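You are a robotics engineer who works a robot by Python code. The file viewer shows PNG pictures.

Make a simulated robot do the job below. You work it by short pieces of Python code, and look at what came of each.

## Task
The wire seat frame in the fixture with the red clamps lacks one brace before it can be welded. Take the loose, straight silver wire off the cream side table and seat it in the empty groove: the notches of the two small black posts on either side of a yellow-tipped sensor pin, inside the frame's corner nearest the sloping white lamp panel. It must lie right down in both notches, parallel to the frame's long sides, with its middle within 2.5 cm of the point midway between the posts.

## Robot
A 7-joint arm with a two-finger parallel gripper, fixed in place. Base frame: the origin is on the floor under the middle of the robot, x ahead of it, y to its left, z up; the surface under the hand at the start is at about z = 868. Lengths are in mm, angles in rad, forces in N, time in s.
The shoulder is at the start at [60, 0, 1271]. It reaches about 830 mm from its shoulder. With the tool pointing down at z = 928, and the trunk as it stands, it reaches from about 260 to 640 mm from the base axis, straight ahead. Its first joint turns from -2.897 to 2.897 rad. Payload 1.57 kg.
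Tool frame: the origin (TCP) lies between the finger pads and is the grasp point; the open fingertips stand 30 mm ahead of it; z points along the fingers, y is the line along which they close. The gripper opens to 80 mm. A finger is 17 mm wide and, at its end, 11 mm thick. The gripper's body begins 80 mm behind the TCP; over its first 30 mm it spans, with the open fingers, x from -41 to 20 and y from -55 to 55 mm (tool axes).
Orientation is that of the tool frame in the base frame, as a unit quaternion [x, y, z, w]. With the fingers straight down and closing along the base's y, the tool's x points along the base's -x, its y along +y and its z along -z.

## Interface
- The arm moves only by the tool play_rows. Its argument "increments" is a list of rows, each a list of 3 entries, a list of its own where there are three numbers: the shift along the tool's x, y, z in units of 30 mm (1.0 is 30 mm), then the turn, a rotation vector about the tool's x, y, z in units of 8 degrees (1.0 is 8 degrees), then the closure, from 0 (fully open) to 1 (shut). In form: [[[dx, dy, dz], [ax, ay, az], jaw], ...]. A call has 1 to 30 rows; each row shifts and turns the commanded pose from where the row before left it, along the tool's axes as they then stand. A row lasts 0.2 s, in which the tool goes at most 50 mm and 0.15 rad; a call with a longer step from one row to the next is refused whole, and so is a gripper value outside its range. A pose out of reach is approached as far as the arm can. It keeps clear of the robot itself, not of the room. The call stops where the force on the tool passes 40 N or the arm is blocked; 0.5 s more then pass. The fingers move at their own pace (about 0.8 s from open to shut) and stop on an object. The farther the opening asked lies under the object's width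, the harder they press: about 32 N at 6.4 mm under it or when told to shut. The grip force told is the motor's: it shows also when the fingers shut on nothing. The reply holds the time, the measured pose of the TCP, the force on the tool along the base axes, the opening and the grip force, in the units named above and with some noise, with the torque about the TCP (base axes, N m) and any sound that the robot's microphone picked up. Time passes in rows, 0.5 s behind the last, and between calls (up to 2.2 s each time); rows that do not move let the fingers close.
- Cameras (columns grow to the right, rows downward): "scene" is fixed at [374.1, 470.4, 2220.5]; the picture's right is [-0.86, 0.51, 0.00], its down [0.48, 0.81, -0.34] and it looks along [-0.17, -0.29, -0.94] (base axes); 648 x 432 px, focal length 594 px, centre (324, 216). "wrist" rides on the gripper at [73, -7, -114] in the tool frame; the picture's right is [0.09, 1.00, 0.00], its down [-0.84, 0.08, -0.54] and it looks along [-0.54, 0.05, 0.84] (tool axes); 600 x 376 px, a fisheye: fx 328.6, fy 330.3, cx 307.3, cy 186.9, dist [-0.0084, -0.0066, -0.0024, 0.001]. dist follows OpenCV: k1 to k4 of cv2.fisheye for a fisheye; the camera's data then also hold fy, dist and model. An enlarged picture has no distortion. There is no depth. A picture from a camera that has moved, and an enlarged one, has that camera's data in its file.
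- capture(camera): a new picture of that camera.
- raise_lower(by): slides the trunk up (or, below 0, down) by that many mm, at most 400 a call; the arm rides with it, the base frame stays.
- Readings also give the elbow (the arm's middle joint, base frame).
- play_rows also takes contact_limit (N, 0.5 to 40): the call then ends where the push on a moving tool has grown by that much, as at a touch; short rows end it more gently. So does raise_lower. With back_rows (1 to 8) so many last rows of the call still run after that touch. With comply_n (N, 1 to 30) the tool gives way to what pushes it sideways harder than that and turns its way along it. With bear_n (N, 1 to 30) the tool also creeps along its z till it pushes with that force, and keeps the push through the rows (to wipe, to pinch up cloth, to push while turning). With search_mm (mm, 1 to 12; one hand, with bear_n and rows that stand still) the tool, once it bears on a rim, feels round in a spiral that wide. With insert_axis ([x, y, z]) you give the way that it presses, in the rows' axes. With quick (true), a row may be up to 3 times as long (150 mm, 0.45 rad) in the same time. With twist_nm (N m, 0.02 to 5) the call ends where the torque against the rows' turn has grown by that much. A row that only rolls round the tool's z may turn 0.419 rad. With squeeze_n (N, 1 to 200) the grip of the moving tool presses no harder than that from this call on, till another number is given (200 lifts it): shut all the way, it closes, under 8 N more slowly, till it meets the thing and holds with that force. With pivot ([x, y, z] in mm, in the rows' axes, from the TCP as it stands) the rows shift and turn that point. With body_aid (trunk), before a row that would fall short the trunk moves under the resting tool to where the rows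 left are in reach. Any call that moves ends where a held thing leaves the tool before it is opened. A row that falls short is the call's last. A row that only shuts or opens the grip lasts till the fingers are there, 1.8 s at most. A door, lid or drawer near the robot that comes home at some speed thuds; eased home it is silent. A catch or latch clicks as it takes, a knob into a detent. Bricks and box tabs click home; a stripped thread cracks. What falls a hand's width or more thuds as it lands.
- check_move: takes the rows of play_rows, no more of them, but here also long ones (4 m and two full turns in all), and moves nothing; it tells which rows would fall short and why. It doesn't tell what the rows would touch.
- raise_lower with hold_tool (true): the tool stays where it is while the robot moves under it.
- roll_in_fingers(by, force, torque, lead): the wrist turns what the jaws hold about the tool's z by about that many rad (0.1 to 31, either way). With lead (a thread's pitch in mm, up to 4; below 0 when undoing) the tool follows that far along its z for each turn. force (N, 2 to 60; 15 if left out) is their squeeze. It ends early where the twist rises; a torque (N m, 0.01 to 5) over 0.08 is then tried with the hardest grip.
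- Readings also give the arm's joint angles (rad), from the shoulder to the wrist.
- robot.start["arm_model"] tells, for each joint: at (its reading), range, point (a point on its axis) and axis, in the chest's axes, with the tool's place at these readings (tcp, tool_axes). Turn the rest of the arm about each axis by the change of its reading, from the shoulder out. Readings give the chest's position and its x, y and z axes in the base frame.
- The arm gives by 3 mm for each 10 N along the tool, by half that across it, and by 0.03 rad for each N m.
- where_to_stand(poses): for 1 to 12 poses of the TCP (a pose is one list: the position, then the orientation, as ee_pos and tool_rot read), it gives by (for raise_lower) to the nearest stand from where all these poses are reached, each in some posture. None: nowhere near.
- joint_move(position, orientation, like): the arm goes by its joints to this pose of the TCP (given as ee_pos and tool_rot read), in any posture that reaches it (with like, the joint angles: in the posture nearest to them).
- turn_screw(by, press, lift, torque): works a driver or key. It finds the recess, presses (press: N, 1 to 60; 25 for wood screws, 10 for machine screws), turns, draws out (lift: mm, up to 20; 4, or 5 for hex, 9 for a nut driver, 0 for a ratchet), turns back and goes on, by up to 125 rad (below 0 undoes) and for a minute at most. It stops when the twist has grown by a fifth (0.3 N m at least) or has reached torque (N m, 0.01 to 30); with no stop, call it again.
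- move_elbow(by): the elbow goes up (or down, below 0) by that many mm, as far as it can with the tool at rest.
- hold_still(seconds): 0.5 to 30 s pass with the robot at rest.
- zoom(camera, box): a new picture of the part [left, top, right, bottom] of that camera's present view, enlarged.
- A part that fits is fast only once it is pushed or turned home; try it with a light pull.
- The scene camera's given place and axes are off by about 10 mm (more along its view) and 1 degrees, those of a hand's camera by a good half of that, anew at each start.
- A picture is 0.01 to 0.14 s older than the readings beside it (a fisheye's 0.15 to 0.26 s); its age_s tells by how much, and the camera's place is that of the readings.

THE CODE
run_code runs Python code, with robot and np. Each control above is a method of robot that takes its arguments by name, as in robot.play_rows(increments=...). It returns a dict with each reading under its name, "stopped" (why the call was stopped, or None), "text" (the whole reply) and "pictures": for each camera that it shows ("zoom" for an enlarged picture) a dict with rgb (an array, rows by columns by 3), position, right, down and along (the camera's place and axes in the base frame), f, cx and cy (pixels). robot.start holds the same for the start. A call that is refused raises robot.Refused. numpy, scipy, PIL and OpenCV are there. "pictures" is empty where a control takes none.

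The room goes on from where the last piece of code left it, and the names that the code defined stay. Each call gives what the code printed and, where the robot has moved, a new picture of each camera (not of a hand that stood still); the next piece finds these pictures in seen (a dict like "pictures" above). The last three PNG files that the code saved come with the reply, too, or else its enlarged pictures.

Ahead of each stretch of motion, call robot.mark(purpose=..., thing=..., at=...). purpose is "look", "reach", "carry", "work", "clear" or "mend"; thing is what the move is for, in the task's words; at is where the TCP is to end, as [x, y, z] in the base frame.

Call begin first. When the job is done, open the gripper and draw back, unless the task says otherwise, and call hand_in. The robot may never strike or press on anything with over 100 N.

Request:
begin()

```text
The code runs in /workdir/runs/start0.
t: 0.0
ee_pos: [493.7, 39.5, 1126.7]
tool_rot: [-0.001, 1.0, 0.0, 0.0]
contact_force: [-0.4, -0.5, -0.4]
ft_torque: [0.0, 0.01, 0.01]
opening: 79.7
gripper_force: 0.1
joint angles: [-0.857, 1.386, 1.145, 1.691, -1.422, -2.011, -0.763]
elbow: [274.4, 208.1, 1229.4]
trunk travel left (down, up): [-646.0, 344.0]
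chest position: [-0.3, -0.5, 1271.2]
chest axes: [[1.0, 0.0004, 0.0], [-0.0004, 1.0, 0.0], [0.0, 0.0, 1.0]]
at 0 s; pictures: scene, wrist
```

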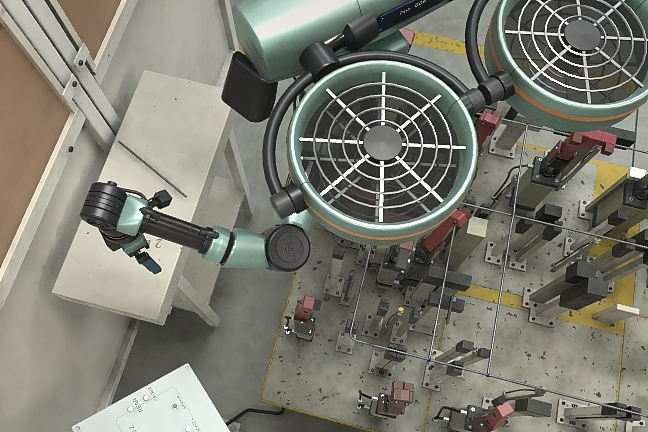

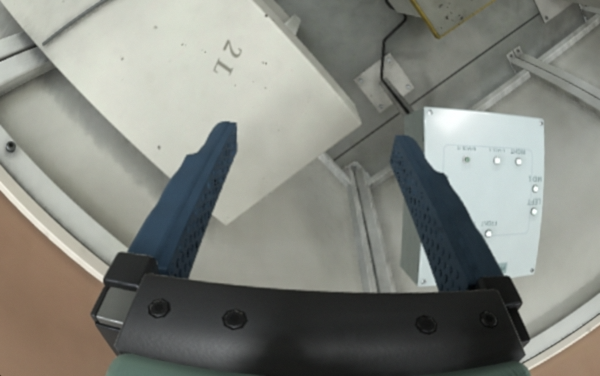

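```python
import pprint
s=robot.start
for k,v in s.items():
    if k!='pictures': print(k, v)
for k,p in s['pictures'].items():
    print(k,{a:b for a,b in p.items() if a!='rgb'})
z1=robot.zoom(camera='scene',box=[300,230,510,370])
z2=robot.zoom(camera='scene',box=[90,110,240,210])
z3=robot.zoom(camera='scene',box=[350,280,458,352])
for z in (z1,z2,z3):
    p=z['pictures']['zoom'];print(p['rgb'].shape,{a:b for a,b in p.items() if a!='rgb'})
```

```text
stopped None
text t: 0.0
ee_pos: [493.7, 39.5, 1126.7]
tool_rot: [-0.001, 1.0, 0.0, 0.0]
contact_force: [-0.4, -0.5, -0.4]
ft_torque: [0.0, 0.01, 0.01]
opening: 79.7
gripper_force: 0.1
joint angles: [-0.857, 1.386, 1.145, 1.691, -1.422, -2.011, -0.763]
elbow: [274.4, 208.1, 1229.4]
trunk travel left (down, up): [-646.0, 344.0]
chest position: [-0.3, -0.5, 1271.2]
chest axes: [[1.0, 0.0004, 0.0], [-0.0004, 1.0, 0.0], [0.0, 0.0, 1.0]]
t 0.0
ee_pos [493.7, 39.5, 1126.7]
tool_rot [-0.001, 1.0, 0.0, 0.0]
contact_force [-0.4, -0.5, -0.4]
ft_torque [0.0, 0.01, 0.01]
opening 79.7
gripper_force 0.1
joint angles [-0.857, 1.386, 1.145, 1.691, -1.422, -2.011, -0.763]
elbow [274.4, 208.1, 1229.4]
trunk travel left (down, up) [-646.0, 344.0]
chest position [-0.3, -0.5, 1271.2]
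chest axes [[1.0, 0.0004, 0.0], [-0.0004, 1.0, 0.0], [0.0, 0.0, 1.0]]
arm_model {'at': [-0.85713, 1.38597, 1.14511, 1.69157, -1.42279, -2.0101, -0.76201], 'range': [[-2.86234, 2.86234], [-1.15192, 2.16421], [-2.56563, 2.56563], [0.03491, 2.56563], [-2.86234, 2.86234], [-2.00713, 2.00713], [-3.00197, 3.00197]], 'point': [[60.0, 0.0, 90.0], [60.0, 0.0, 0.0], [117.9, 66.9, -16.5], [275.4, 206.6, -42.9], [360.3, 167.0, -6.1], [494.0, 39.6, 80.7], [493.9, 39.6, 10.7]], 'axis': [[0.0, 0.0, -1.0], [0.7559, -0.6547, 0.0], [0.6435, 0.743, -0.1838], [0.2026, -0.3969, -0.8952], [0.6552, -0.6244, 0.4252], [-0.6899, -0.7239, 0.0], [-0.0001, 0.0001, -1.0]], 'slides': [False, False, False, False, False, False, False], 'tcp': [493.9, 39.7, -144.3], 'tool_axes': [[-1.0, -0.0007, 0.0001], [-0.0007, 1.0, 0.0001], [-0.0001, 0.0001, -1.0]]}
scene {'position': array([ 374.1,  470.4, 2220.5]), 'right': array([-0.8593,  0.5115,  0.    ]), 'down': array([ 0.4812,  0.8084, -0.339 ]), 'along': array([-0.1734, -0.2913, -0.9408]), 'f': 593.5, 'cx': 324.0, 'cy': 216.0, 'age_s': 0.05}
wrist {'position': array([ 421.5,   32.6, 1238.7]), 'right': array([-9.300e-02,  9.956e-01, -6.000e-04]), 'down': array([0.836 , 0.0784, 0.5433]), 'along': array([ 0.5409,  0.0501, -0.8396]), 'f': 328.6, 'cx': 307.3, 'cy': 186.9, 'fy': 330.3, 'dist': array([-0.0084, -0.0066, -0.0024,  0.001 ]), 'model': 'fisheye', 'age_s': 0.261}
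(432, 648, 3) {'position': array([ 374.1,  470.4, 2220.5]), 'right': array([-0.8593,  0.5115,  0.    ]), 'down': array([ 0.4812,  0.8084, -0.339 ]), 'along': array([-0.1734, -0.2913, -0.9408]), 'f': 1831.2, 'cx': 74.1, 'cy': -43.2, 'age_s': 0.05}
(432, 648, 3) {'position': array([ 374.1,  470.4, 2220.5]), 'right': array([-0.8593,  0.5115,  0.    ]), 'down': array([ 0.4812,  0.8084, -0.339 ]), 'along': array([-0.1734, -0.2913, -0.9408]), 'f': 2563.7, 'cx': 1010.9, 'cy': 457.9, 'age_s': 0.05}
(432, 648, 3) {'position': array([ 374.1,  470.4, 2220.5]), 'right': array([-0.8593,  0.5115,  0.    ]), 'down': array([ 0.4812,  0.8084, -0.339 ]), 'along': array([-0.1734, -0.2913, -0.9408]), 'f': 3560.7, 'cx': -156.0, 'cy': -384.0, 'age_s': 0.05}
at 0 s; pictures: 002_zoom.png, 003_zoom.png, 004_zoom.png
```

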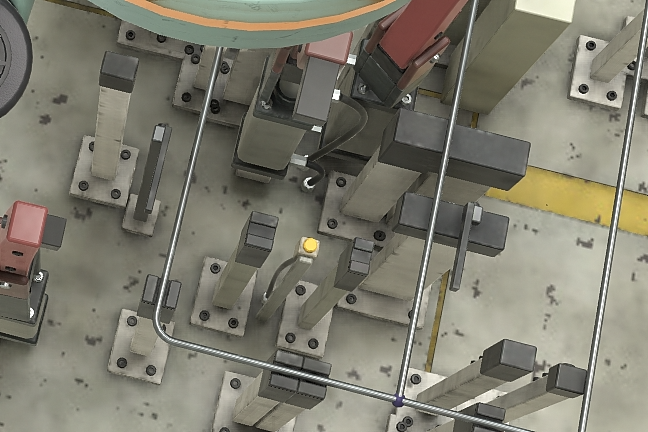

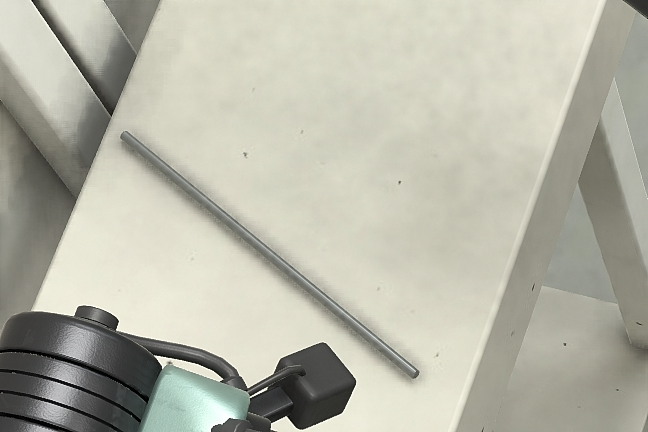

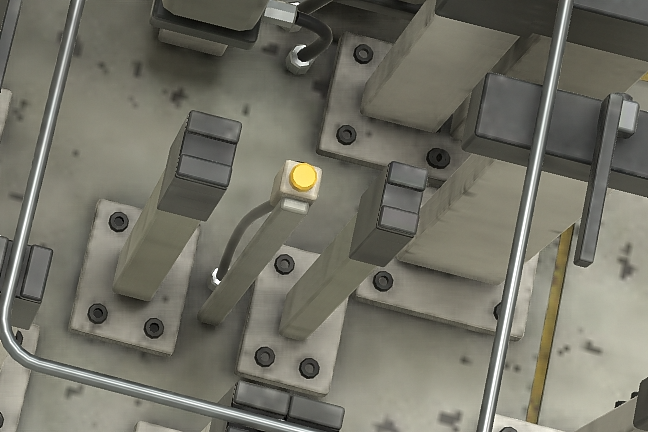

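```python
import cv2
from PIL import Image
from scipy.spatial.transform import Rotation as R
def ray(p,u,v):
    if p.get('model')=='fisheye':
        K=np.array([[p['f'],0,p['cx']],[0,p['fy'],p['cy']],[0,0,1.]])
        x,y=cv2.fisheye.undistortPoints(np.array([[[u,v]]],float),K,np.array(p['dist'],float))[0,0]
    else:
        x=(u-p['cx'])/p['f'];y=(v-p['cy'])/p.get('fy',p['f'])
    d=x*np.array(p['right'])+y*np.array(p['down'])+np.array(p['along'])
    return np.array(p['position'],float),d/np.linalg.norm(d)
def atz(p,u,v,z):
    o,d=ray(p,u,v);return o+d*(z-o[2])/d[2]
def proj(p,X):
    d=np.array(X,float)-p['position']
    c=np.array([d@p['right'],d@p['down'],d@p['along']])
    if p.get('model')=='fisheye':
        r=np.hypot(c[0],c[1]);th=np.arctan2(r,c[2]);k=p['dist']
        td=th*(1+k[0]*th**2+k[1]*th**4+k[2]*th**6+k[3]*th**8)
        return np.array([p['f']*td*c[0]/r+p['cx'],p['fy']*td*c[1]/r+p['cy']])
    return np.array([p['f']*c[0]/c[2]+p['cx'],p.get('fy',p['f'])*c[1]/c[2]+p['cy']])
def tri(rs):
    A=np.zeros((3,3));b=np.zeros(3)
    for o,d in rs:
        M=np.eye(3)-np.outer(d,d);A+=M;b+=M@o
    X=np.linalg.solve(A,b)
    return X,[round(float(np.linalg.norm(np.cross(X-o,d))),2) for o,d in rs]
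np.set_printoptions(precision=3,suppress=True)
Z1,Z2,Z3=[z['pictures']['zoom'] for z in (z1,z2,z3)]
S0=s['pictures']['scene'];W0=s['pictures']['wrist']
a=atz(Z2,123,134,871);b=atz(Z2,417,375,871)
print(a,b,(a+b)/2,np.linalg.norm(a-b),np.degrees(np.arctan2(*(a-b)[1::-1])))
for z in (700,800,850,900,950,1000):
    A=atz(Z3,209,146,z);B=atz(Z3,403,198,z);print(z,A,B,(A+B)/2,np.linalg.norm(A-B),np.degrees(np.arctan2(*(A-B)[1::-1])),atz(Z3,303,177,z))
A=atz(Z1,180,343,900);B=atz(Z1,520,429,900);print(np.degrees(np.arctan2(*(A-B)[1::-1])))
# table corners
for sc,wr in (((163,323),(361,124)),((53,292),(226,224))):
    print(tri([ray(S0,*sc),ray(W0,*wr)]),atz(S0,*sc,868),atz(W0,*wr,868))
z4=robot.zoom(camera='scene',box=[250,180,628,432])
z5=robot.zoom(camera='scene',box=[30,130,330,330])
z6=robot.zoom(camera='scene',box=[200,0,648,299])
```

```text
[ 469.396 -387.093  871.   ] [ 388.763 -162.282  871.   ] [ 429.079 -274.688  871.   ] 238.83426948844988 -70.26863369426306
700 [ 82.873 288.572 700.   ] [ 23.588 350.03  700.   ] [ 53.23  319.301 700.   ] 85.3912784396103 -46.03123963830914 [ 55.451 320.527 700.   ]
800 [102.026 300.53  800.   ] [ 46.641 357.946 800.   ] [ 74.333 329.238 800.   ] 79.77527854223374 -46.03123963830912 [ 76.408 330.383 800.   ]
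850 [111.603 306.51  850.   ] [ 58.167 361.904 850.   ] [ 84.885 334.207 850.   ] 76.96727859354547 -46.031239638309124 [ 86.886 335.312 850.   ]
900 [121.179 312.489 900.   ] [ 69.693 365.863 900.   ] [ 95.436 339.176 900.   ] 74.15927864485718 -46.03123963830915 [ 97.365 340.24  900.   ]
950 [130.756 318.468 950.   ] [ 81.219 369.821 950.   ] [105.988 344.144 950.   ] 71.35127869616896 -46.03123963830919 [107.843 345.169 950.   ]
1000 [ 140.333  324.447 1000.   ] [  92.745  373.779 1000.   ] [ 116.539  349.113 1000.   ] 68.54327874748064 -46.03123963830917 [ 118.321  350.097 1000.   ]
-44.85869175654288
(array([558.722, 100.814, 903.037]), [8.75, 8.75]) [571.805  86.604 868.   ] [563.687 111.465 868.   ]
(array([749.09 , -81.947, 871.84 ]), [23.95, 23.95]) [ 759.683 -108.603  868.   ] [736.858 -59.79  868.   ]
at 0 s; pictures: 005_zoom.png, 006_zoom.png, 007_zoom.png
```

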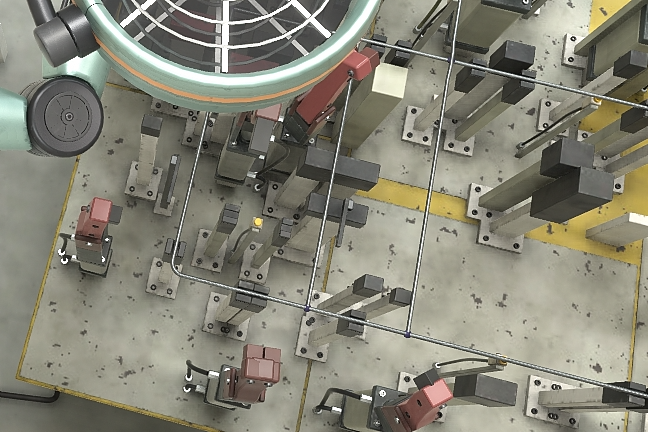

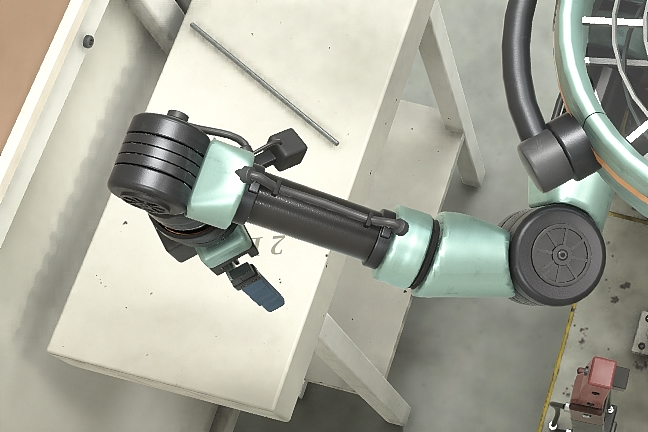

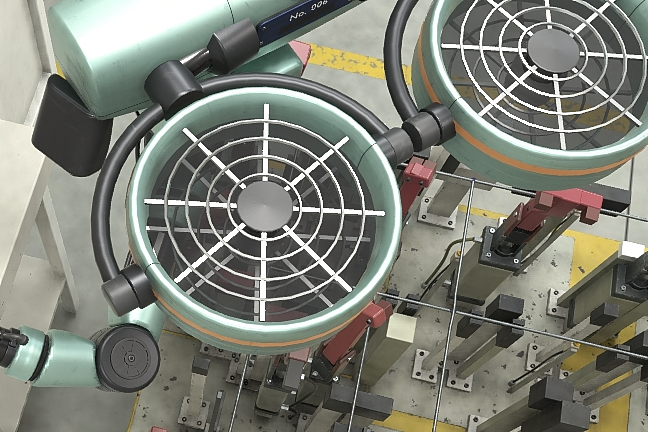

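```python
def up(p,name,k=2,box=None):
    im=Image.fromarray(np.array(p['rgb']).astype('uint8'))
    if box: im=im.crop(box)
    im.resize((im.width*k,im.height*k),Image.BICUBIC).save(name)
def Rdown(deg):
    t=np.radians(deg);x=np.array([np.cos(t),np.sin(t),0]);z=np.array([0,0,-1.]);return R.from_matrix(np.c_[x,np.cross(z,x),z])
def rows_from(p0,R0,poses,jaws):
    rows=[];p=np.array(p0,float);Rc=R0
    for (q,Rq),j in zip(poses,jaws):
        d=Rc.inv().apply(np.array(q)-p)/30
        w=(Rc.inv()*Rq).as_rotvec()/np.radians(8)
        rows.append([d.tolist(),w.tolist(),float(j)]);p=np.array(q,float);Rc=Rq
    return rows
p0=np.array(s['ee_pos']);R0=R.from_quat(s['tool_rot'])
for y1,y2 in ((110,135),(290,315),(110,315)):
    ym=(180+y1)/2
    poses=[([460,-120,1060],Rdown(ym)),([429,-275,990],Rdown(y1)),([429,-275,899],Rdown(y1)),([429,-275,1050],Rdown(y1)),([400,0,1080],Rdown(y1+(y2-y1)/3)),([270,240,1080],Rdown(y1+(y2-y1)*2/3)),([90,337,1050],Rdown(y2)),([90,337,900],Rdown(y2))]
    r=robot.check_move(increments=rows_from(p0,R0,poses,[0]*8));print(y1,y2,r['text'])
for X in ([0,40,30],[0,-40,30],[0,0,30],[0,0,0]):
    print(X,proj(W0,p0+R0.apply(X)))
w=robot.capture(camera='wrist');W0b=w['pictures']['wrist'];print(w['text'])
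up(W0b,'w.png')
```

```text
110 135 every row is in reach
290 315 would fall short: row 2, 4, 5, 6, 7, 8 (row 2: joint 6, 7 at its end (1 is at the shoulder); short by 26.0 mm and 0.14 rad; another posture of the arm reaches the last pose; with body_aid the robot looks for a place from which the rows are in reach)
110 315 every row is in reach
[0, 40, 30] [387.44  160.406]
[0, -40, 30] [226.401 147.223]
[0, 0, 30] [307.796 153.186]
[0, 0, 0] [307.847 187.025]
taken
at 0 s; pictures: scene, wrist, w.png
```

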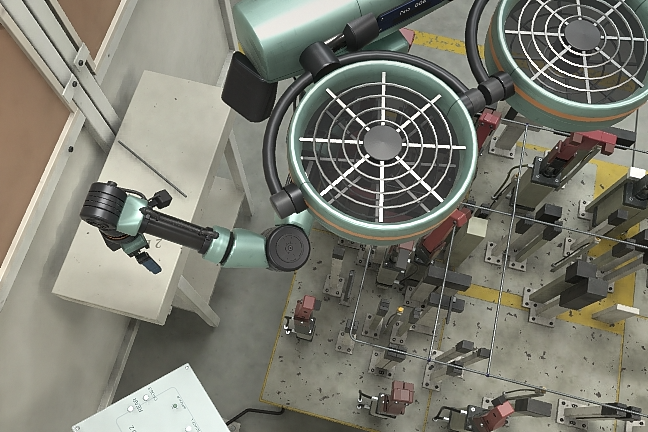

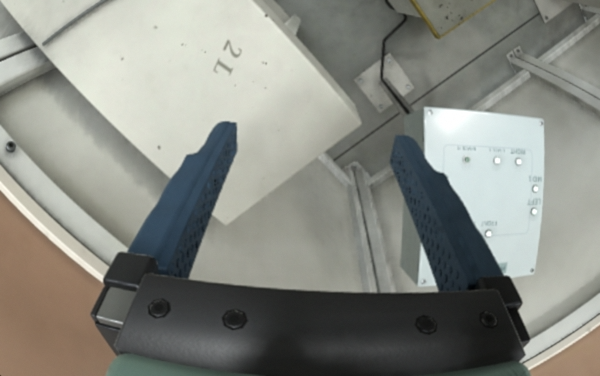

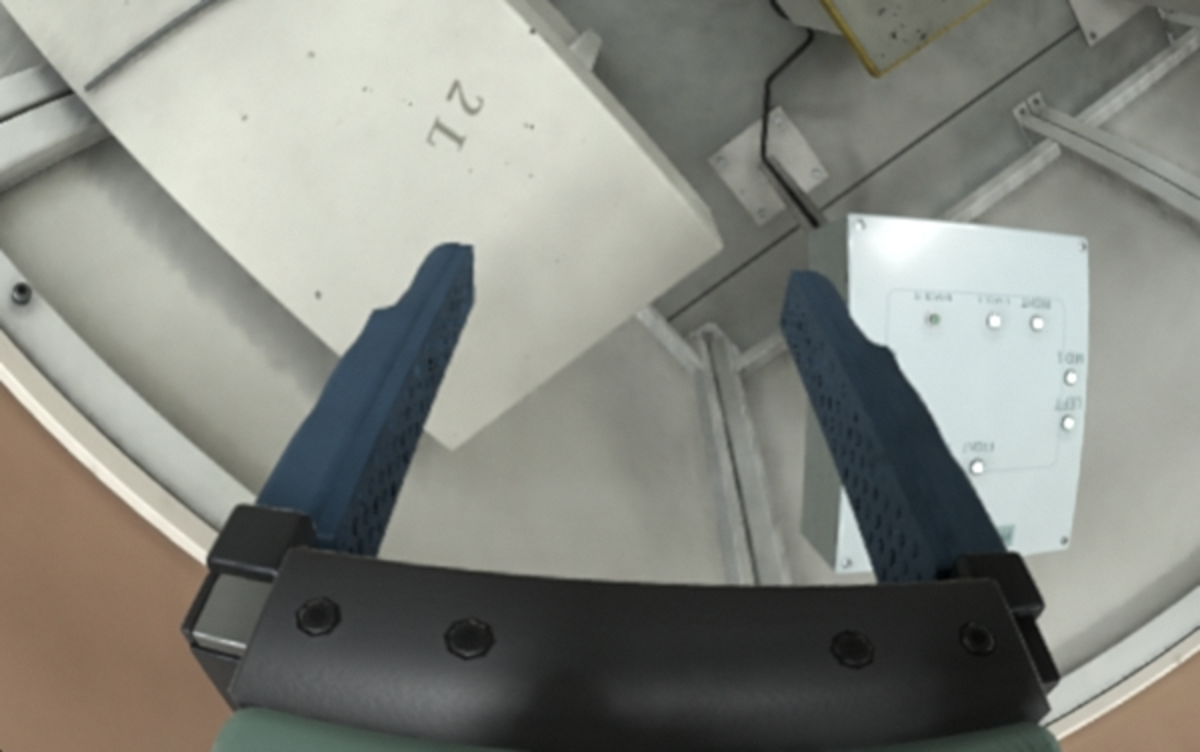

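```python
from scipy.spatial.transform import Slerp
from scipy.interpolate import CubicSpline
print(tri([ray(Z2,123,134),ray(W0,44,44.5)]),atz(W0,44,44.5,871))
cmd={'p':p0.copy(),'R':R0,'j':0.0}
def plan(pts,R1,j1=None,vmax=42,wmax=0.13,nmin=3):
    P=np.array([cmd['p']]+[np.array(q,float) for q in pts])
    L=np.r_[0,np.cumsum(np.linalg.norm(np.diff(P,axis=0),axis=1))]+np.arange(len(P))*1e-6
    cs=CubicSpline(L/L[-1],P,bc_type='natural')
    sl=Slerp([0,1],R.concatenate([cmd['R'],R1]))
    j1=cmd['j'] if j1 is None else j1
    for n in range(nmin,31):
        t=np.arange(n+1)/n;u=np.clip(0.5-0.5*np.cos(np.pi*t),0,1)
        Q=cs(u);ang=(cmd['R'].inv()*R1).magnitude()
        if np.linalg.norm(np.diff(Q,axis=0),axis=1).max()<=vmax and np.diff(u).max()*ang<=wmax: break
    poses=[(Q[i],sl(u[i])) for i in range(1,n+1)]
    jaws=[cmd['j']+(j1-cmd['j'])*u[i] for i in range(1,n+1)]
    return rows_from(cmd['p'],cmd['R'],poses,jaws),poses,jaws
def go(pts,R1,j1=None,vmax=42,nmin=3,**kw):
    rows,poses,jaws=plan(pts,R1,j1,vmax=vmax,nmin=nmin)
    r=robot.play_rows(increments=rows,**kw)
    cmd.update(p=poses[-1][0].copy(),R=poses[-1][1],j=jaws[-1])
    print(r['text']);return r
robot.mark(purpose='reach',thing='loose silver wire',at=[429,-275,945])
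r1=go([[450,-190,1040],[429,-275,945]],Rdown(109.7),0.5)
c1=robot.capture(camera='wrist');W1=c1['pictures']['wrist'];print({a:b for a,b in W1.items() if a!='rgb'},c1.keys())
up(W1,'w.png')
```

```text
(array([ 480.65 , -497.171,  697.924]), [0.97, 0.97]) [ 461.061 -327.686  871.   ]
t: 3.4
ee_pos: [430.4, -275.0, 946.5]
tool_rot: [0.576, 0.818, 0.0, -0.001]
contact_force: [0.4, -0.4, -0.2]
ft_torque: [0.01, 0.03, 0.01]
opening: 40.0
gripper_force: 0.0
joint angles: [-0.147, 1.379, 1.679, 1.543, -1.382, -1.461, -0.192]
elbow: [353.2, 12.2, 1209.1]
joints allow a turn about the tool's z of: [3.142, -3.142]
trunk travel left (down, up): [-646.0, 344.0]
chest position: [-0.4, -0.8, 1269.3]
chest axes: [[1.0, 0.0, 0.0], [0.0, 1.0, -0.0001], [0.0, 0.0001, 1.0]]
{'position': array([ 398.2, -209.7, 1058.1]), 'right': array([ 0.906,  0.423, -0.   ]), 'down': array([ 0.356, -0.763,  0.54 ]), 'along': array([ 0.228, -0.489, -0.842]), 'f': 328.6, 'cx': 307.3, 'cy': 186.9, 'fy': 330.3, 'dist': array([-0.008, -0.007, -0.002,  0.001]), 'model': 'fisheye', 'age_s': 0.238} dict_keys(['stopped', 'text', 'taken', 'pictures'])
at 3 s; pictures: scene, wrist, w.png
```

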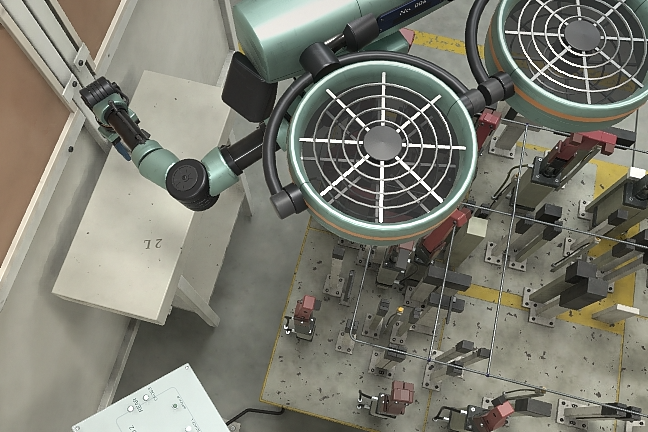

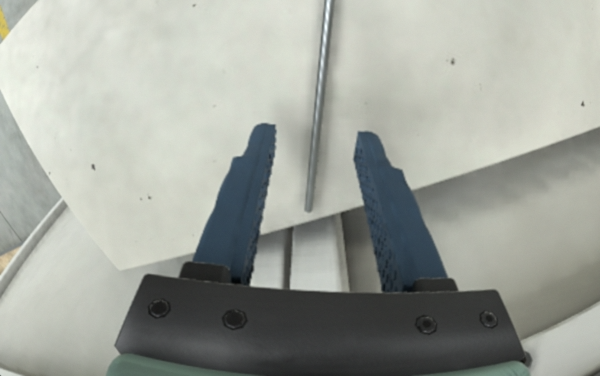

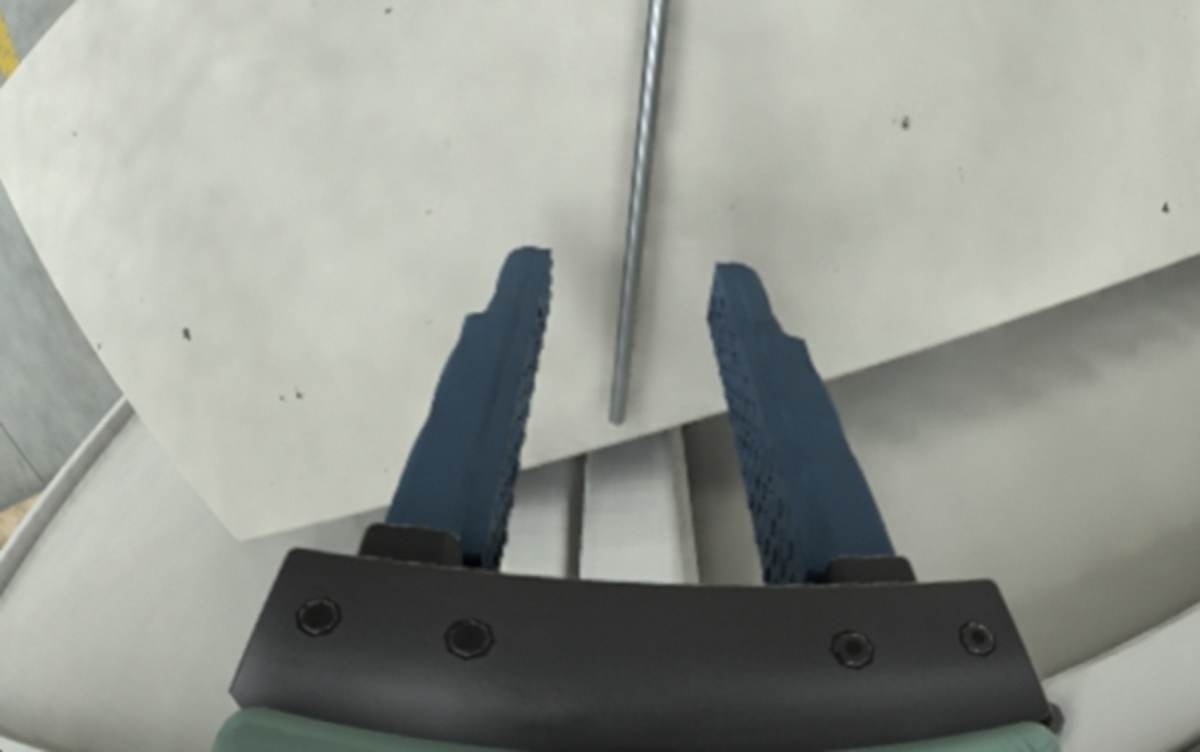

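```python
S1=seen['scene']
for a,b in (((44,44.5),(308.5,211)),((155.3,27),(452.5,61)),((122,58.5),(582.5,103.7))):
    print(tri([ray(W0,*a),ray(W1,*b)]),atz(W0,*a,869),atz(W1,*b,869))
for uv in ((308.5,211),(316,130),(322,55),(328,0)):print(uv,atz(W1,*uv,871))
print('speck scene',atz(Z2,245,154,868),atz(Z2,399.5,182,868),atz(Z2,253,90,868),atz(Z2,302,131,868),atz(Z2,378,289,868))
for uv in ((93,166.5),(149.5,197.5),(194,5),(214,106),(37,67),(120,270),(0,47)):print(uv,atz(W1,*uv,868))
print('corners scene',atz(S1,145,70,868),atz(S1,53,291,868),atz(S1,163,322,868))
za=robot.zoom(camera='scene',box=[100,55,250,155])['pictures']['zoom']
zb=robot.zoom(camera='scene',box=[40,200,235,330])['pictures']['zoom']
zc=robot.zoom(camera='wrist',box=[220,100,412,220])['pictures']['zoom']
print({a:b for a,b in zc.items() if a!='rgb'})
```

```text
(array([ 464.288, -350.329,  849.113]), [1.18, 1.18]) [ 461.276 -329.646  869.   ] [ 458.913 -337.855  869.   ]
(array([ 483.693, -182.019,  829.352]), [29.54, 29.54]) [ 456.831 -141.767  869.   ] [ 491.239 -200.305  869.   ]
(array([ 495.668, -167.621,  946.211]), [24.83, 24.83]) [ 493.631 -191.114  869.   ] [ 611.341 -159.633  869.   ]
(308.5, 211) [ 458.271 -336.499  871.   ]
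(316, 130) [ 436.293 -278.755  871.   ]
(322, 55) [ 419.285 -235.352  871.   ]
(328, 0) [ 408.491 -205.288  871.   ]
speck scene [ 413.555 -340.451  868.   ] [ 343.804 -277.824  868.   ] [ 391.653 -376.317  868.   ] [ 378.395 -336.991  868.   ] [ 384.457 -222.931  868.   ]
(93, 166.5) [ 291.23  -373.555  868.   ]
(149.5, 197.5) [ 344.375 -379.978  868.   ]
(194, 5) [ 339.114 -236.261  868.   ]
(214, 106) [ 372.236 -290.963  868.   ]
(37, 67) [ 224.693 -309.786  868.   ]
(120, 270) [ 323.939 -485.289  868.   ]
(0, 47) [ 173.071 -304.402  868.   ]
corners scene [ 322.662 -546.15   868.   ] [ 758.792 -110.812  868.   ] [570.823  84.545 868.   ]
{'position': array([ 398.2, -209.7, 1058.1]), 'right': array([ 0.906,  0.423, -0.   ]), 'down': array([ 0.356, -0.763,  0.54 ]), 'along': array([ 0.228, -0.489, -0.842]), 'f': 971.1, 'cx': 270.9, 'cy': 385.1, 'age_s': 0.238}
at 3 s; pictures: 016_zoom.png, 017_zoom.png, 018_zoom.png
```

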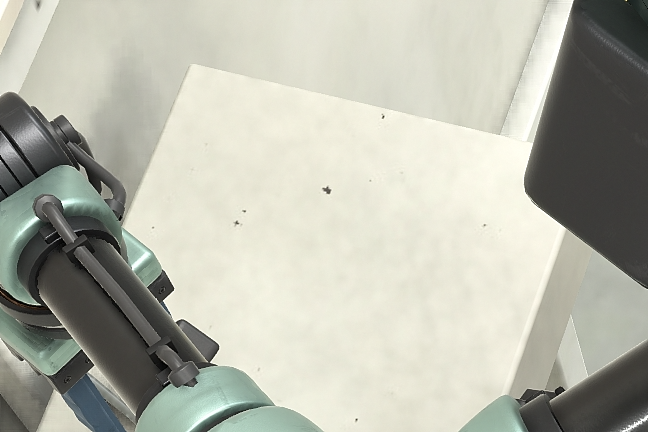

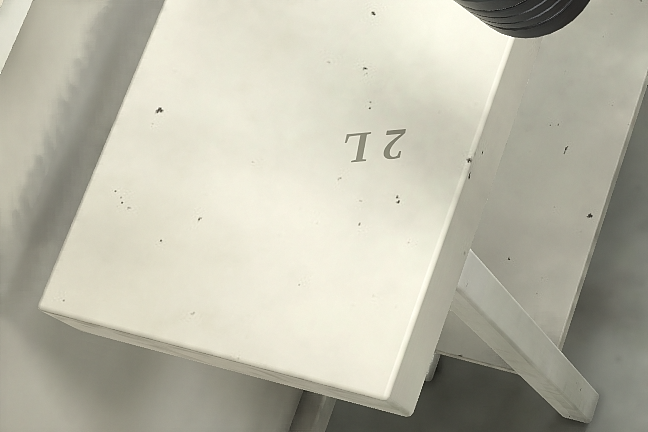

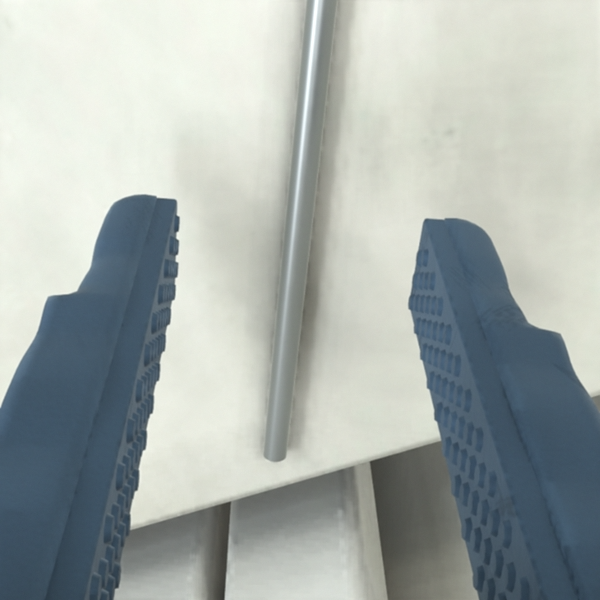

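```python
from scipy.optimize import least_squares
from scipy.ndimage import gaussian_filter
def blob(p,u,v,r=3):
    g=np.array(p['rgb'],float).mean(2);u0,v0=int(round(u)),int(round(v))
    t=g[max(v0-r,0):v0+r+1,u0-r:u0+r+1];w=np.clip(np.median(t)-t,0,None);w=np.clip(w-0.3*w.max(),0,None)
    yy,xx=np.mgrid[max(v0-r,0):v0+r+1,u0-r:u0+r+1]
    return (float((w*xx).sum()/w.sum()),float((w*yy).sum()/w.sum()))
def camR(p): 
    M=np.c_[p['right'],p['down'],p['along']];return R.from_matrix(M)
# nominal mount
for W,r in ((W0,s),(W1,r1)):
    Rt=R.from_quat(r['tool_rot']);print(Rt.inv().apply(W['position']-np.array(r['ee_pos'])),(Rt.inv()*camR(W)).as_rotvec())
Rt=R.from_quat(r1['tool_rot']);mp=Rt.inv().apply(W1['position']-np.array(r1['ee_pos']));mR=Rt.inv()*camR(W1)
def corr(p,x):
    q=dict(p);Rc=camR(p);q['position']=p['position']+Rc.apply(x[:3]);M=(Rc*R.from_rotvec(x[3:6])).as_matrix()
    q['right'],q['down'],q['along']=M.T;return q
def isS(p): return p['position'][2]>2000
B=lambda p,u,v,r=3:(p,blob(p,u,v,r),1.0 if isS(p) else 0.5)
O=lambda p,u,v,sg=1.0:(p,(u,v),sg)
tab=[[O(za,191,64,2),O(W1,120,270,1.5)],
[B(za,326.5,190,6),B(W1,93,166.5,4)],[B(za,237,223,5),B(W1,149.5,197.5)],[B(za,244.5,211),B(W1,141,199)],
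[B(za,383,116.5,4),O(W1,49.3,172.8)],[B(za,484.5,225.5),B(W1,37,67)],[B(za,356.5,420),B(W1,194,5)],[B(za,259,369),B(W1,214,106)],[B(za,153,227),B(W1,193.5,235)],
[B(zb,159,110,6),B(W0,159,147.5),B(W1,582.5,103.7,4)],[B(zb,373,13,4),B(W0,155.3,27)],[B(zb,365,68.5,4),B(W0,183.5,44.5)],[B(zb,398,201),B(W0,265.5,63)],[B(zb,359,224),B(W0,265,87.5)],
[O(zb,39,307,2),O(W0,226,224.5,1.5)],[B(W0,122,58.5),B(W1,452.5,61,4)]]
wend=[O(Z2,122.5,133.5,1.5),O(zc,274,458,2),O(W0,43.5,44.5,1)]
ee1=np.array(r1['ee_pos'])
fing=[(zc,ee1+Rt.apply([8.5,-20.3,30]),(177,200),3),(zc,ee1+Rt.apply([8.5,20.3,30]),(424,219),3),(zc,ee1+Rt.apply([-8.5,20.3,30]),(408,305),5),
(W0,p0+R0.apply([8.5,-40.2,30]),(236,122.5),1.2),(W0,p0+R0.apply([8.5,40.2,30]),(395,135.5),1.2)]
def res(x,zs=5):
    xs,xw,zt=x[:6],x[6:12],x[12];out=list(xs[:3]/[10,10,15])+list(xs[3:]/0.0175)+list(xw[:3]/5)+list(xw[3:]/0.01)+[(zt-868)/zs]
    P=x[13:].reshape(-1,2)
    for i,obs in enumerate(tab+[wend]):
        X=[*P[i],zt+(3 if i==len(tab) else 0)]
        for p,uv,sg in obs: out+=list((proj(corr(p,xs if isS(p) else xw),X)-uv)/sg)
    for p,X,uv,sg in fing: out+=list((proj(corr(p,xw),X)-uv)/sg)
    return np.array(out)
x0=np.r_[np.zeros(12),868,np.concatenate([atz(o[-1][0],*o[-1][1],868)[:2] for o in tab+[wend]])]
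for zs in (100,3):
    f=least_squares(res,x0,args=(zs,),x_scale='jac');x=f.x
    sd=np.sqrt(np.diag(np.linalg.inv(f.jac.T@f.jac)))
    print(x[:13],sd[:13],f.cost);
    xs,xw,zt=x[:6],x[6:12],x[12]
    a=atz(corr(Z2,xs),122.5,133.5,zt+3);b=atz(corr(Z2,xs),417.5,375.5,zt+3)
    print(a,b,(a+b)/2,np.linalg.norm(a-b),np.degrees(np.arctan2(*(b-a)[1::-1])))
    for uv in ((308.5,211),(316,130),(322,55),(328,0)):print(uv,atz(corr(W1,xw),*uv,zt+3))
print(f.fun.round(1))
```

```text
[  72.214   -6.756 -112.   ] [-0.464 -0.424  1.435]
[  72.514   -8.435 -111.472] [-0.464 -0.421  1.435]
[  6.263   6.059  -7.586  -0.011   0.015  -0.007  -1.261   6.684  -6.095
   0.003  -0.012   0.005 865.74 ] [7.002 7.55  6.107 0.004 0.005 0.004 0.525 0.729 1.344 0.004 0.003 0.002
 1.931] 10.309899510044024
[ 458.113 -347.141  868.74 ] [ 377.366 -125.217  868.74 ] [ 417.74  -236.179  868.74 ] 236.1569734322956 109.99405136519154
(308.5, 211) [ 458.599 -347.033  868.74 ]
(316, 130) [ 436.048 -285.847  868.74 ]
(322, 55) [ 418.556 -239.789  868.74 ]
(328, 0) [ 407.472 -207.863  868.74 ]
[  6.177   5.759  -6.395  -0.011   0.015  -0.008  -1.27    6.776  -6.491
   0.003  -0.012   0.005 866.403] [6.995 7.531 5.8   0.005 0.005 0.004 0.526 0.717 1.195 0.004 0.003 0.002
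 1.627] 10.510363319784656
[ 457.968 -346.791  869.403] [ 377.287 -125.144  869.403] [ 417.627 -235.968  869.403] 235.87493595173206 110.00183385829838
(308.5, 211) [ 458.427 -346.685  869.403]
(316, 130) [ 435.91  -285.596  869.403]
(322, 55) [ 418.442 -239.607  869.403]
(328, 0) [ 407.373 -207.727  869.403]
[ 0.6  0.6 -0.4 -0.6  0.8 -0.4 -0.3  1.4 -1.3  0.3 -1.2  0.5 -0.5  0.
  0.2 -0.2  0.3  0.1 -0.2  0.2 -0.1  0.1 -0.2  0.2 -0.   0.  -0.1  0.1
 -0.1 -0.  -0.1  0.1 -0.1  0.1  0.2 -0.   0.1 -0.4  0.5 -0.4 -0.  -0.2
  0.  -0.1 -0.1  0.7 -0.1  0.4  0.4 -0.4  0.2 -0.5 -0.4  0.2 -0.3 -0.2
 -0.   0.1 -0.1 -0.2 -0.   0.1 -0.1  0.2 -0.2  0.   0.3  0.6 -0.  -0.2
  0.5  0.3  0.1 -0.4  0.4  0.3 -0.1 -0.   0.1 -0.7 -0.   0.  -0.3 -0.5
 -0.8  1.1  0.6  0.3  0.7  0.1  1.3 -0.8 -0.9 -1.1 -1.1]
at 3 s; pictures: none, as the robot has not moved
```

```python
robot.mark(purpose='reach',thing='loose silver wire',at=[417.6,-236,898])
r2=go([[419.5,-245,927],[416.8,-236,903.5]],Rdown(110.0),0.65,vmax=25)
c2=robot.capture(camera='wrist');W2=c2['pictures']['wrist']
zd=robot.zoom(camera='wrist',box=[240,70,400,250])['pictures']['zoom']
up(W2,'w.png');up(zd,'z.png',1)
P=x[13:].reshape(-1,2)
for i,q in enumerate(P):print(i,proj(corr(W2,xw),[*q,zt]))
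```

```text
t: 4.8
ee_pos: [416.3, -235.1, 903.1]
tool_rot: [0.576, 0.818, 0.0, -0.001]
contact_force: [-0.3, -0.1, -0.4]
ft_torque: [0.0, 0.01, 0.0]
opening: 27.1
gripper_force: 0.1
joint angles: [-0.276, 1.325, 1.782, 1.655, -1.304, -1.391, -0.202]
elbow: [345.0, 53.2, 1190.7]
joints allow a turn about the tool's z of: [3.142, -3.316]
trunk travel left (down, up): [-646.0, 344.0]
chest position: [-0.4, -0.9, 1269.3]
chest axes: [[1.0, 0.0, 0.0], [0.0, 1.0, 0.0], [0.0, 0.0, 1.0]]
0 [114.786 324.417]
1 [ 78.82  237.475]
2 [137.581 269.715]
3 [129.387 270.023]
4 [ 37.007 236.567]
5 [ 10.613 136.505]
6 [163.669  86.393]
7 [195.352 193.683]
8 [184.078 303.55 ]
9 [594.211 172.926]
10 [455.551  33.873]
11 [517.017   4.736]
12 [592.194 -88.445]
13 [618.605 -56.209]
14 [677.346 151.519]
15 [459.051 146.494]
16 [299.397 287.447]
at 5 s; pictures: scene, wrist, w.png, z.png
```

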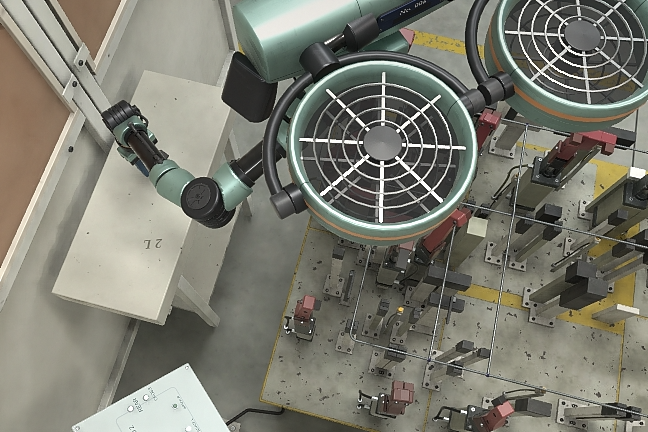

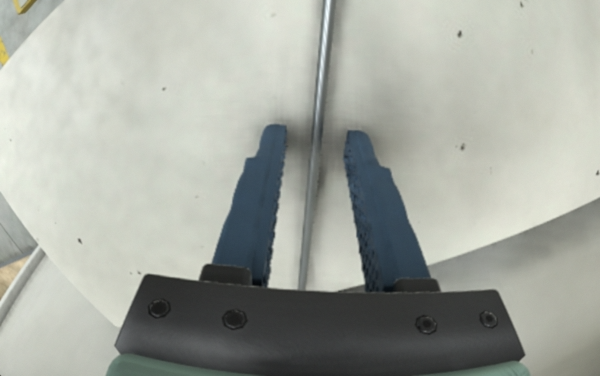

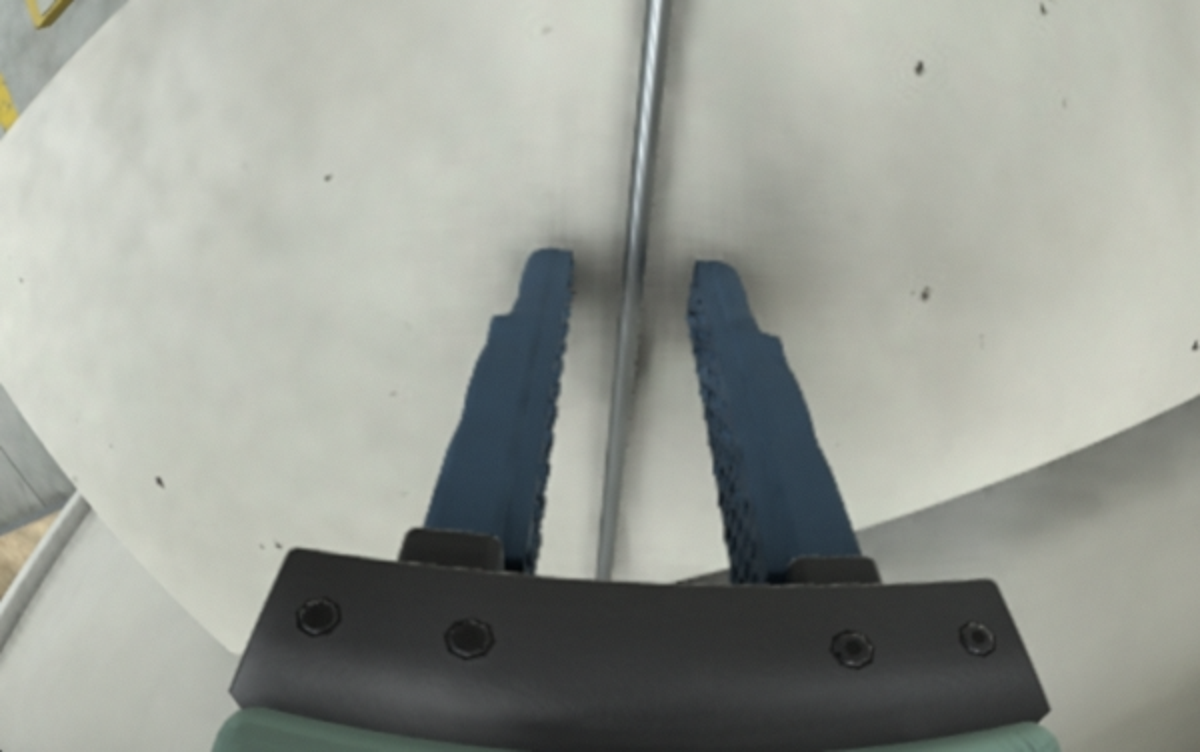

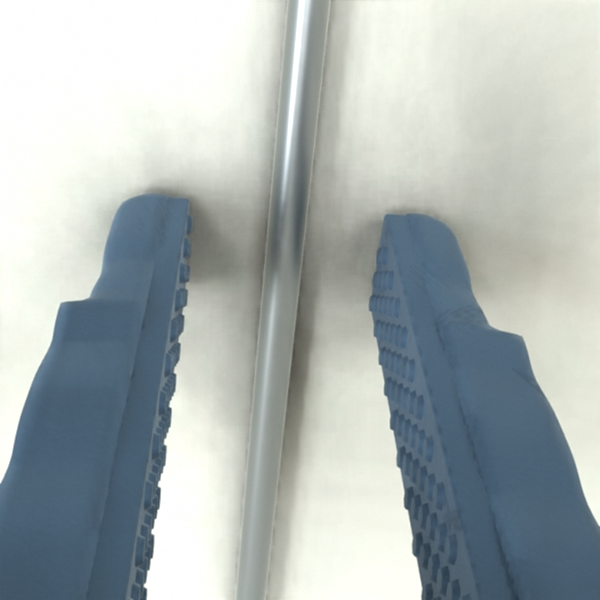

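```python
for i,uv in {1:(79.5,241),2:(139.5,272.7),3:(131,273),5:(10.7,140),6:(163.7,89),7:(196.5,197),9:(596,173),10:(459.7,34),11:(521.5,4.5),15:(462.5,147)}.items():
    tab[i].append(B(W2,*uv))
Rt2=R.from_quat(r2['tool_rot']);print(Rt2.inv().apply(W2['position']-np.array(r2['ee_pos'])),(Rt2.inv()*camR(W2)).as_rotvec())
def key(p): return tuple(np.round(p['position']/10).astype(int))
keys=[key(W0),key(W1),key(W2)]
def res(x,zs=5):
    xs,xw,zt=x[:6],x[6:12],x[12];out=list(xs[:3]/[10,10,15])+list(xs[3:]/0.0175)+list(xw[:3]/5)+list(xw[3:]/0.01)+[(zt-868)/zs]
    E=x[13:31].reshape(3,6);out+=list((E/[.6,.6,.6,.002,.002,.002]).ravel())
    P=x[31:].reshape(-1,2)
    for i,obs in enumerate(tab+[wend]):
        X=[*P[i],zt+(3 if i==len(tab) else 0)]
        for p,uv,sg in obs: out+=list((proj(corr(p,xs if isS(p) else xw+E[keys.index(key(p))]),X)-uv)/sg)
    for p,X,uv,sg in fing: out+=list((proj(corr(p,xw+E[keys.index(key(p))]),X)-uv)/sg)
    return np.array(out)
x0=np.r_[x[:13],np.zeros(18),x[-34:]]
f=least_squares(res,x0,args=(100,),x_scale='jac');x=f.x
sd=np.sqrt(np.diag(np.linalg.inv(f.jac.T@f.jac)))
print(x[:13],sd[:13],f.cost,x[13:31].reshape(3,6));xs,xw,zt=x[:6],x[6:12],x[12]
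a=atz(corr(Z2,xs),122.5,133.5,zt+3);b=atz(corr(Z2,xs),417.5,375.5,zt+3)
print(a,b,(a+b)/2,np.linalg.norm(a-b),np.degrees(np.arctan2(*(b-a)[1::-1])))
print(zd['f'],atz(corr(zd,xw),268,240,zt+3),atz(corr(zd,xw),304,243,zt+3))
```

```text
[  71.29    -5.902 -112.777] [-0.463 -0.42   1.434]
[  3.972   5.689   0.023  -0.01    0.015  -0.012  -1.786   6.401  -5.581
   0.003  -0.01    0.003 867.576] [6.902 7.287 5.808 0.005 0.005 0.004 0.581 0.723 1.404 0.003 0.003 0.003
 1.87 ] 12.233848196735943 [[-0.108 -0.212 -0.191  0.    -0.001  0.   ]
 [ 0.345  0.543 -0.638 -0.     0.002 -0.003]
 [-0.262 -0.238  0.749  0.    -0.001  0.002]]
[ 458.737 -345.907  870.576] [ 377.597 -125.746  870.576] [ 418.167 -235.827  870.576] 234.63628705192872 110.23132697226919
1034.6 [ 415.697 -234.672  870.576] [ 421.178 -232.721  870.576]
at 5 s; pictures: none, as the robot has not moved
```

```python
r3=go([[417.6,-236.3,898.6]],Rdown(110.0),0.75,vmax=4,contact_limit=3)
```

```text
t: 6.1
ee_pos: [418.5, -235.6, 899.8]
tool_rot: [0.576, 0.818, 0.0, -0.001]
contact_force: [0.1, 0.2, 0.7]
ft_torque: [0.03, -0.02, 0.02]
opening: 22.2
gripper_force: 0.0
joint angles: [-0.274, 1.318, 1.784, 1.642, -1.299, -1.386, -0.195]
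elbow: [346.6, 45.2, 1188.0]
joints allow a turn about the tool's z of: [3.142, -3.316]
trunk travel left (down, up): [-645.0, 345.0]
chest position: [-0.5, -0.8, 1269.2]
chest axes: [[1.0, 0.0, 0.0001], [0.0, 1.0, -0.0001], [-0.0001, 0.0001, 1.0]]
stopped in row 3: the force on the tool changed by as much as was asked; the commanded pose now lies on the row's line, as far along as the tool got
at 6 s; pictures: scene, wrist
```

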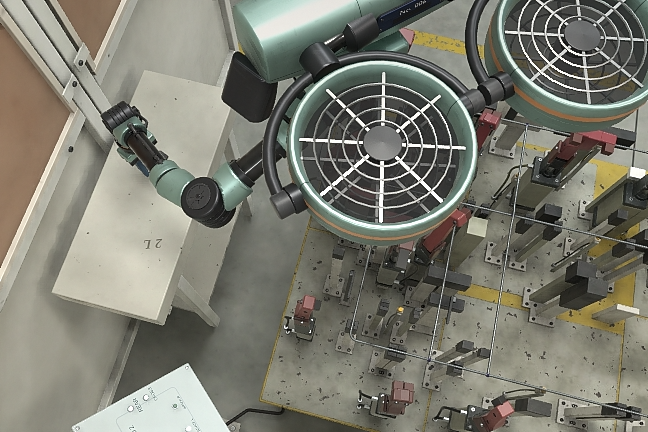

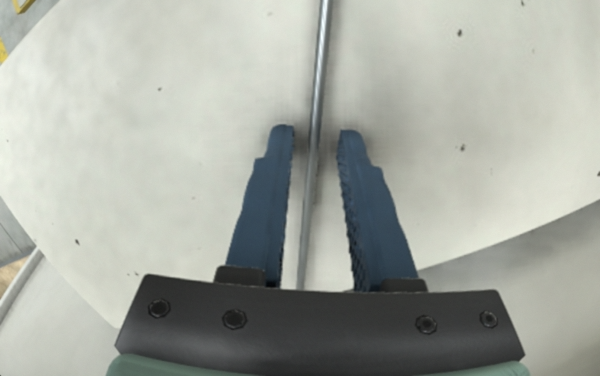

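```python
cmd['p']=np.array([417.5,-236.2,899.4])
r4=robot.play_rows(increments=[[[0,-0.6/30,-0.2/30],[0,0,0],0.85],[[0,0,0],[0,0,0],1.0]])
cmd['p']=cmd['p']+cmd['R'].apply([0,-0.6,-0.2]);cmd['j']=1.0
print(r4['text'])
ze=robot.zoom(camera='wrist',box=[270,100,360,190])['pictures']['zoom']
```

```text
t: 7.1
ee_pos: [418.3, -236.8, 900.5]
tool_rot: [0.576, 0.818, 0.0, -0.001]
contact_force: [0.0, -0.3, -0.1]
ft_torque: [0.04, -0.02, -0.02]
opening: 5.0
gripper_force: 32.0
joint angles: [-0.276, 1.318, 1.784, 1.646, -1.299, -1.386, -0.197]
elbow: [347.9, 50.3, 1189.2]
joints allow a turn about the tool's z of: [3.142, -3.316]
trunk travel left (down, up): [-645.0, 345.0]
chest position: [-0.4, -0.9, 1269.3]
chest axes: [[1.0, 0.0, 0.0], [0.0, 1.0, 0.0], [0.0, 0.0, 1.0]]
at 7 s; pictures: scene, wrist, 026_zoom.png
```

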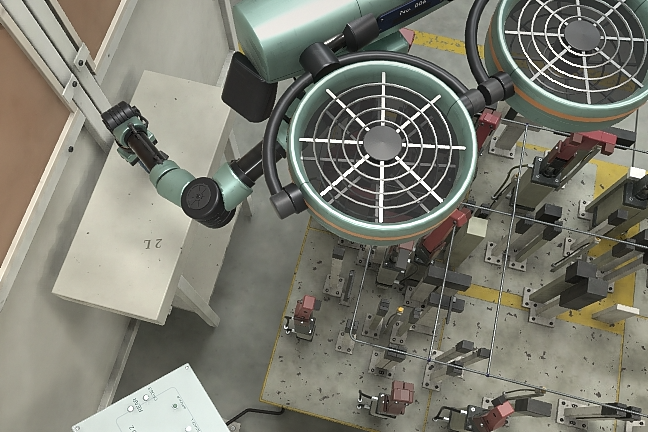

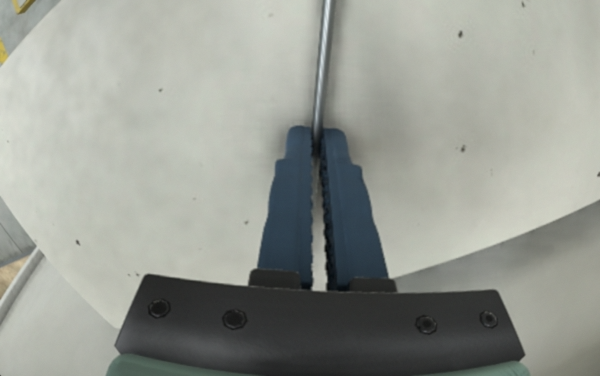

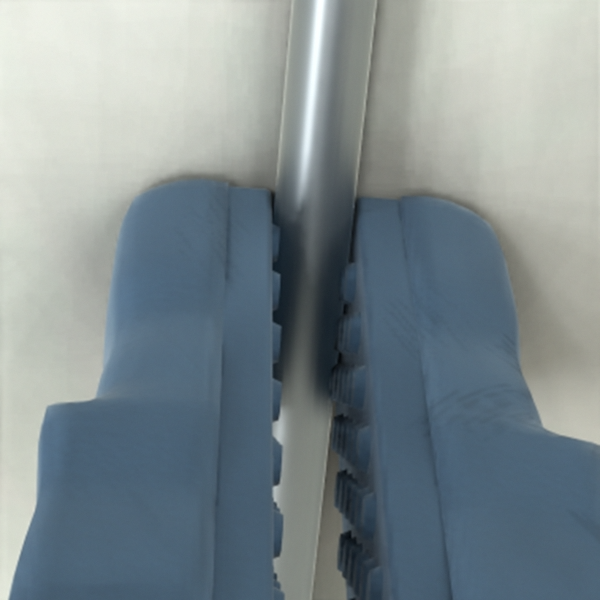

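```python
Sc=corr(S0,xs);W0c=corr(W0,xw)
Xp,e=tri([ray(Sc,261,399.5),ray(W0c,438,38)]);print('plate corner',Xp,e)
print('panel',tri([ray(Sc,188,363),ray(W0c,424,107)]),tri([ray(Sc,72,429),ray(W0c,418,286)]))
def vert(p,bot,top,zb):
    Bp=atz(p,*bot,zb);return tri([(Bp,np.array([0,0,1.])),ray(p,*top)])
Z3c=corr(Z3,xs);Z4c=corr(z4['pictures']['zoom'],xs)
for zb in (Xp[2]+10,):
    print('postA',vert(Z3c,(135,273),(209,146),zb),'postB',vert(Z3c,(297,316),(403,198),zb))
    print('clamp left',vert(Z4c,(88,258),(100,210),zb),'clamp bottom',vert(Z4c,(228,390),(262,362),zb))
for z in (800,850,900,950):
    A=atz(Z3c,209,146,z);Bq=atz(Z3c,403,198,z);print(z,(A+Bq)/2,np.linalg.norm(A-Bq),np.degrees(np.arctan2(*(Bq-A)[1::-1])),atz(Z4c,362,62,z+80))
A=atz(Z4c,185,274.5,880);Bq=atz(Z4c,600,388,880);print(np.degrees(np.arctan2(*(Bq-A)[1::-1])))
zf=robot.zoom(camera='scene',box=[350,190,500,290])['pictures']['zoom']
zg=robot.zoom(camera='scene',box=[364,286,436,334])['pictures']['zoom']
```

```text
plate corner [469.345 348.271 463.906] [1.76, 1.76]
panel (array([557.937, 214.848, 793.204]), [0.12, 0.12]) (array([802.895, 237.756, 921.599]), [0.08, 0.08])
postA (array([ 87.272, 331.009, 798.296]), [0.62, 0.62]) postB (array([ 30.037, 388.077, 793.461]), [0.99, 0.99])
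clamp left (array([263.943, 244.582, 893.92 ]), [11.69, 11.69]) clamp bottom (array([180.353, 529.166, 920.63 ]), [11.64, 11.64])
800 [ 59.879 359.084 800.   ] 79.85238531081819 134.56434070146867 [-168.615  251.146  880.   ]
850 [ 70.931 363.241 850.   ] 77.03780704196488 134.56434070146872 [-148.368  259.584  930.   ]
900 [ 81.982 367.398 900.   ] 74.2232287731116 134.5643407014687 [-128.121  268.021  980.   ]
950 [ 93.034 371.555 950.   ] 71.40865050425822 134.56434070146864 [-107.874  276.458 1030.   ]
134.54923962820018
at 7 s; pictures: 028_zoom.png, 029_zoom.png
```

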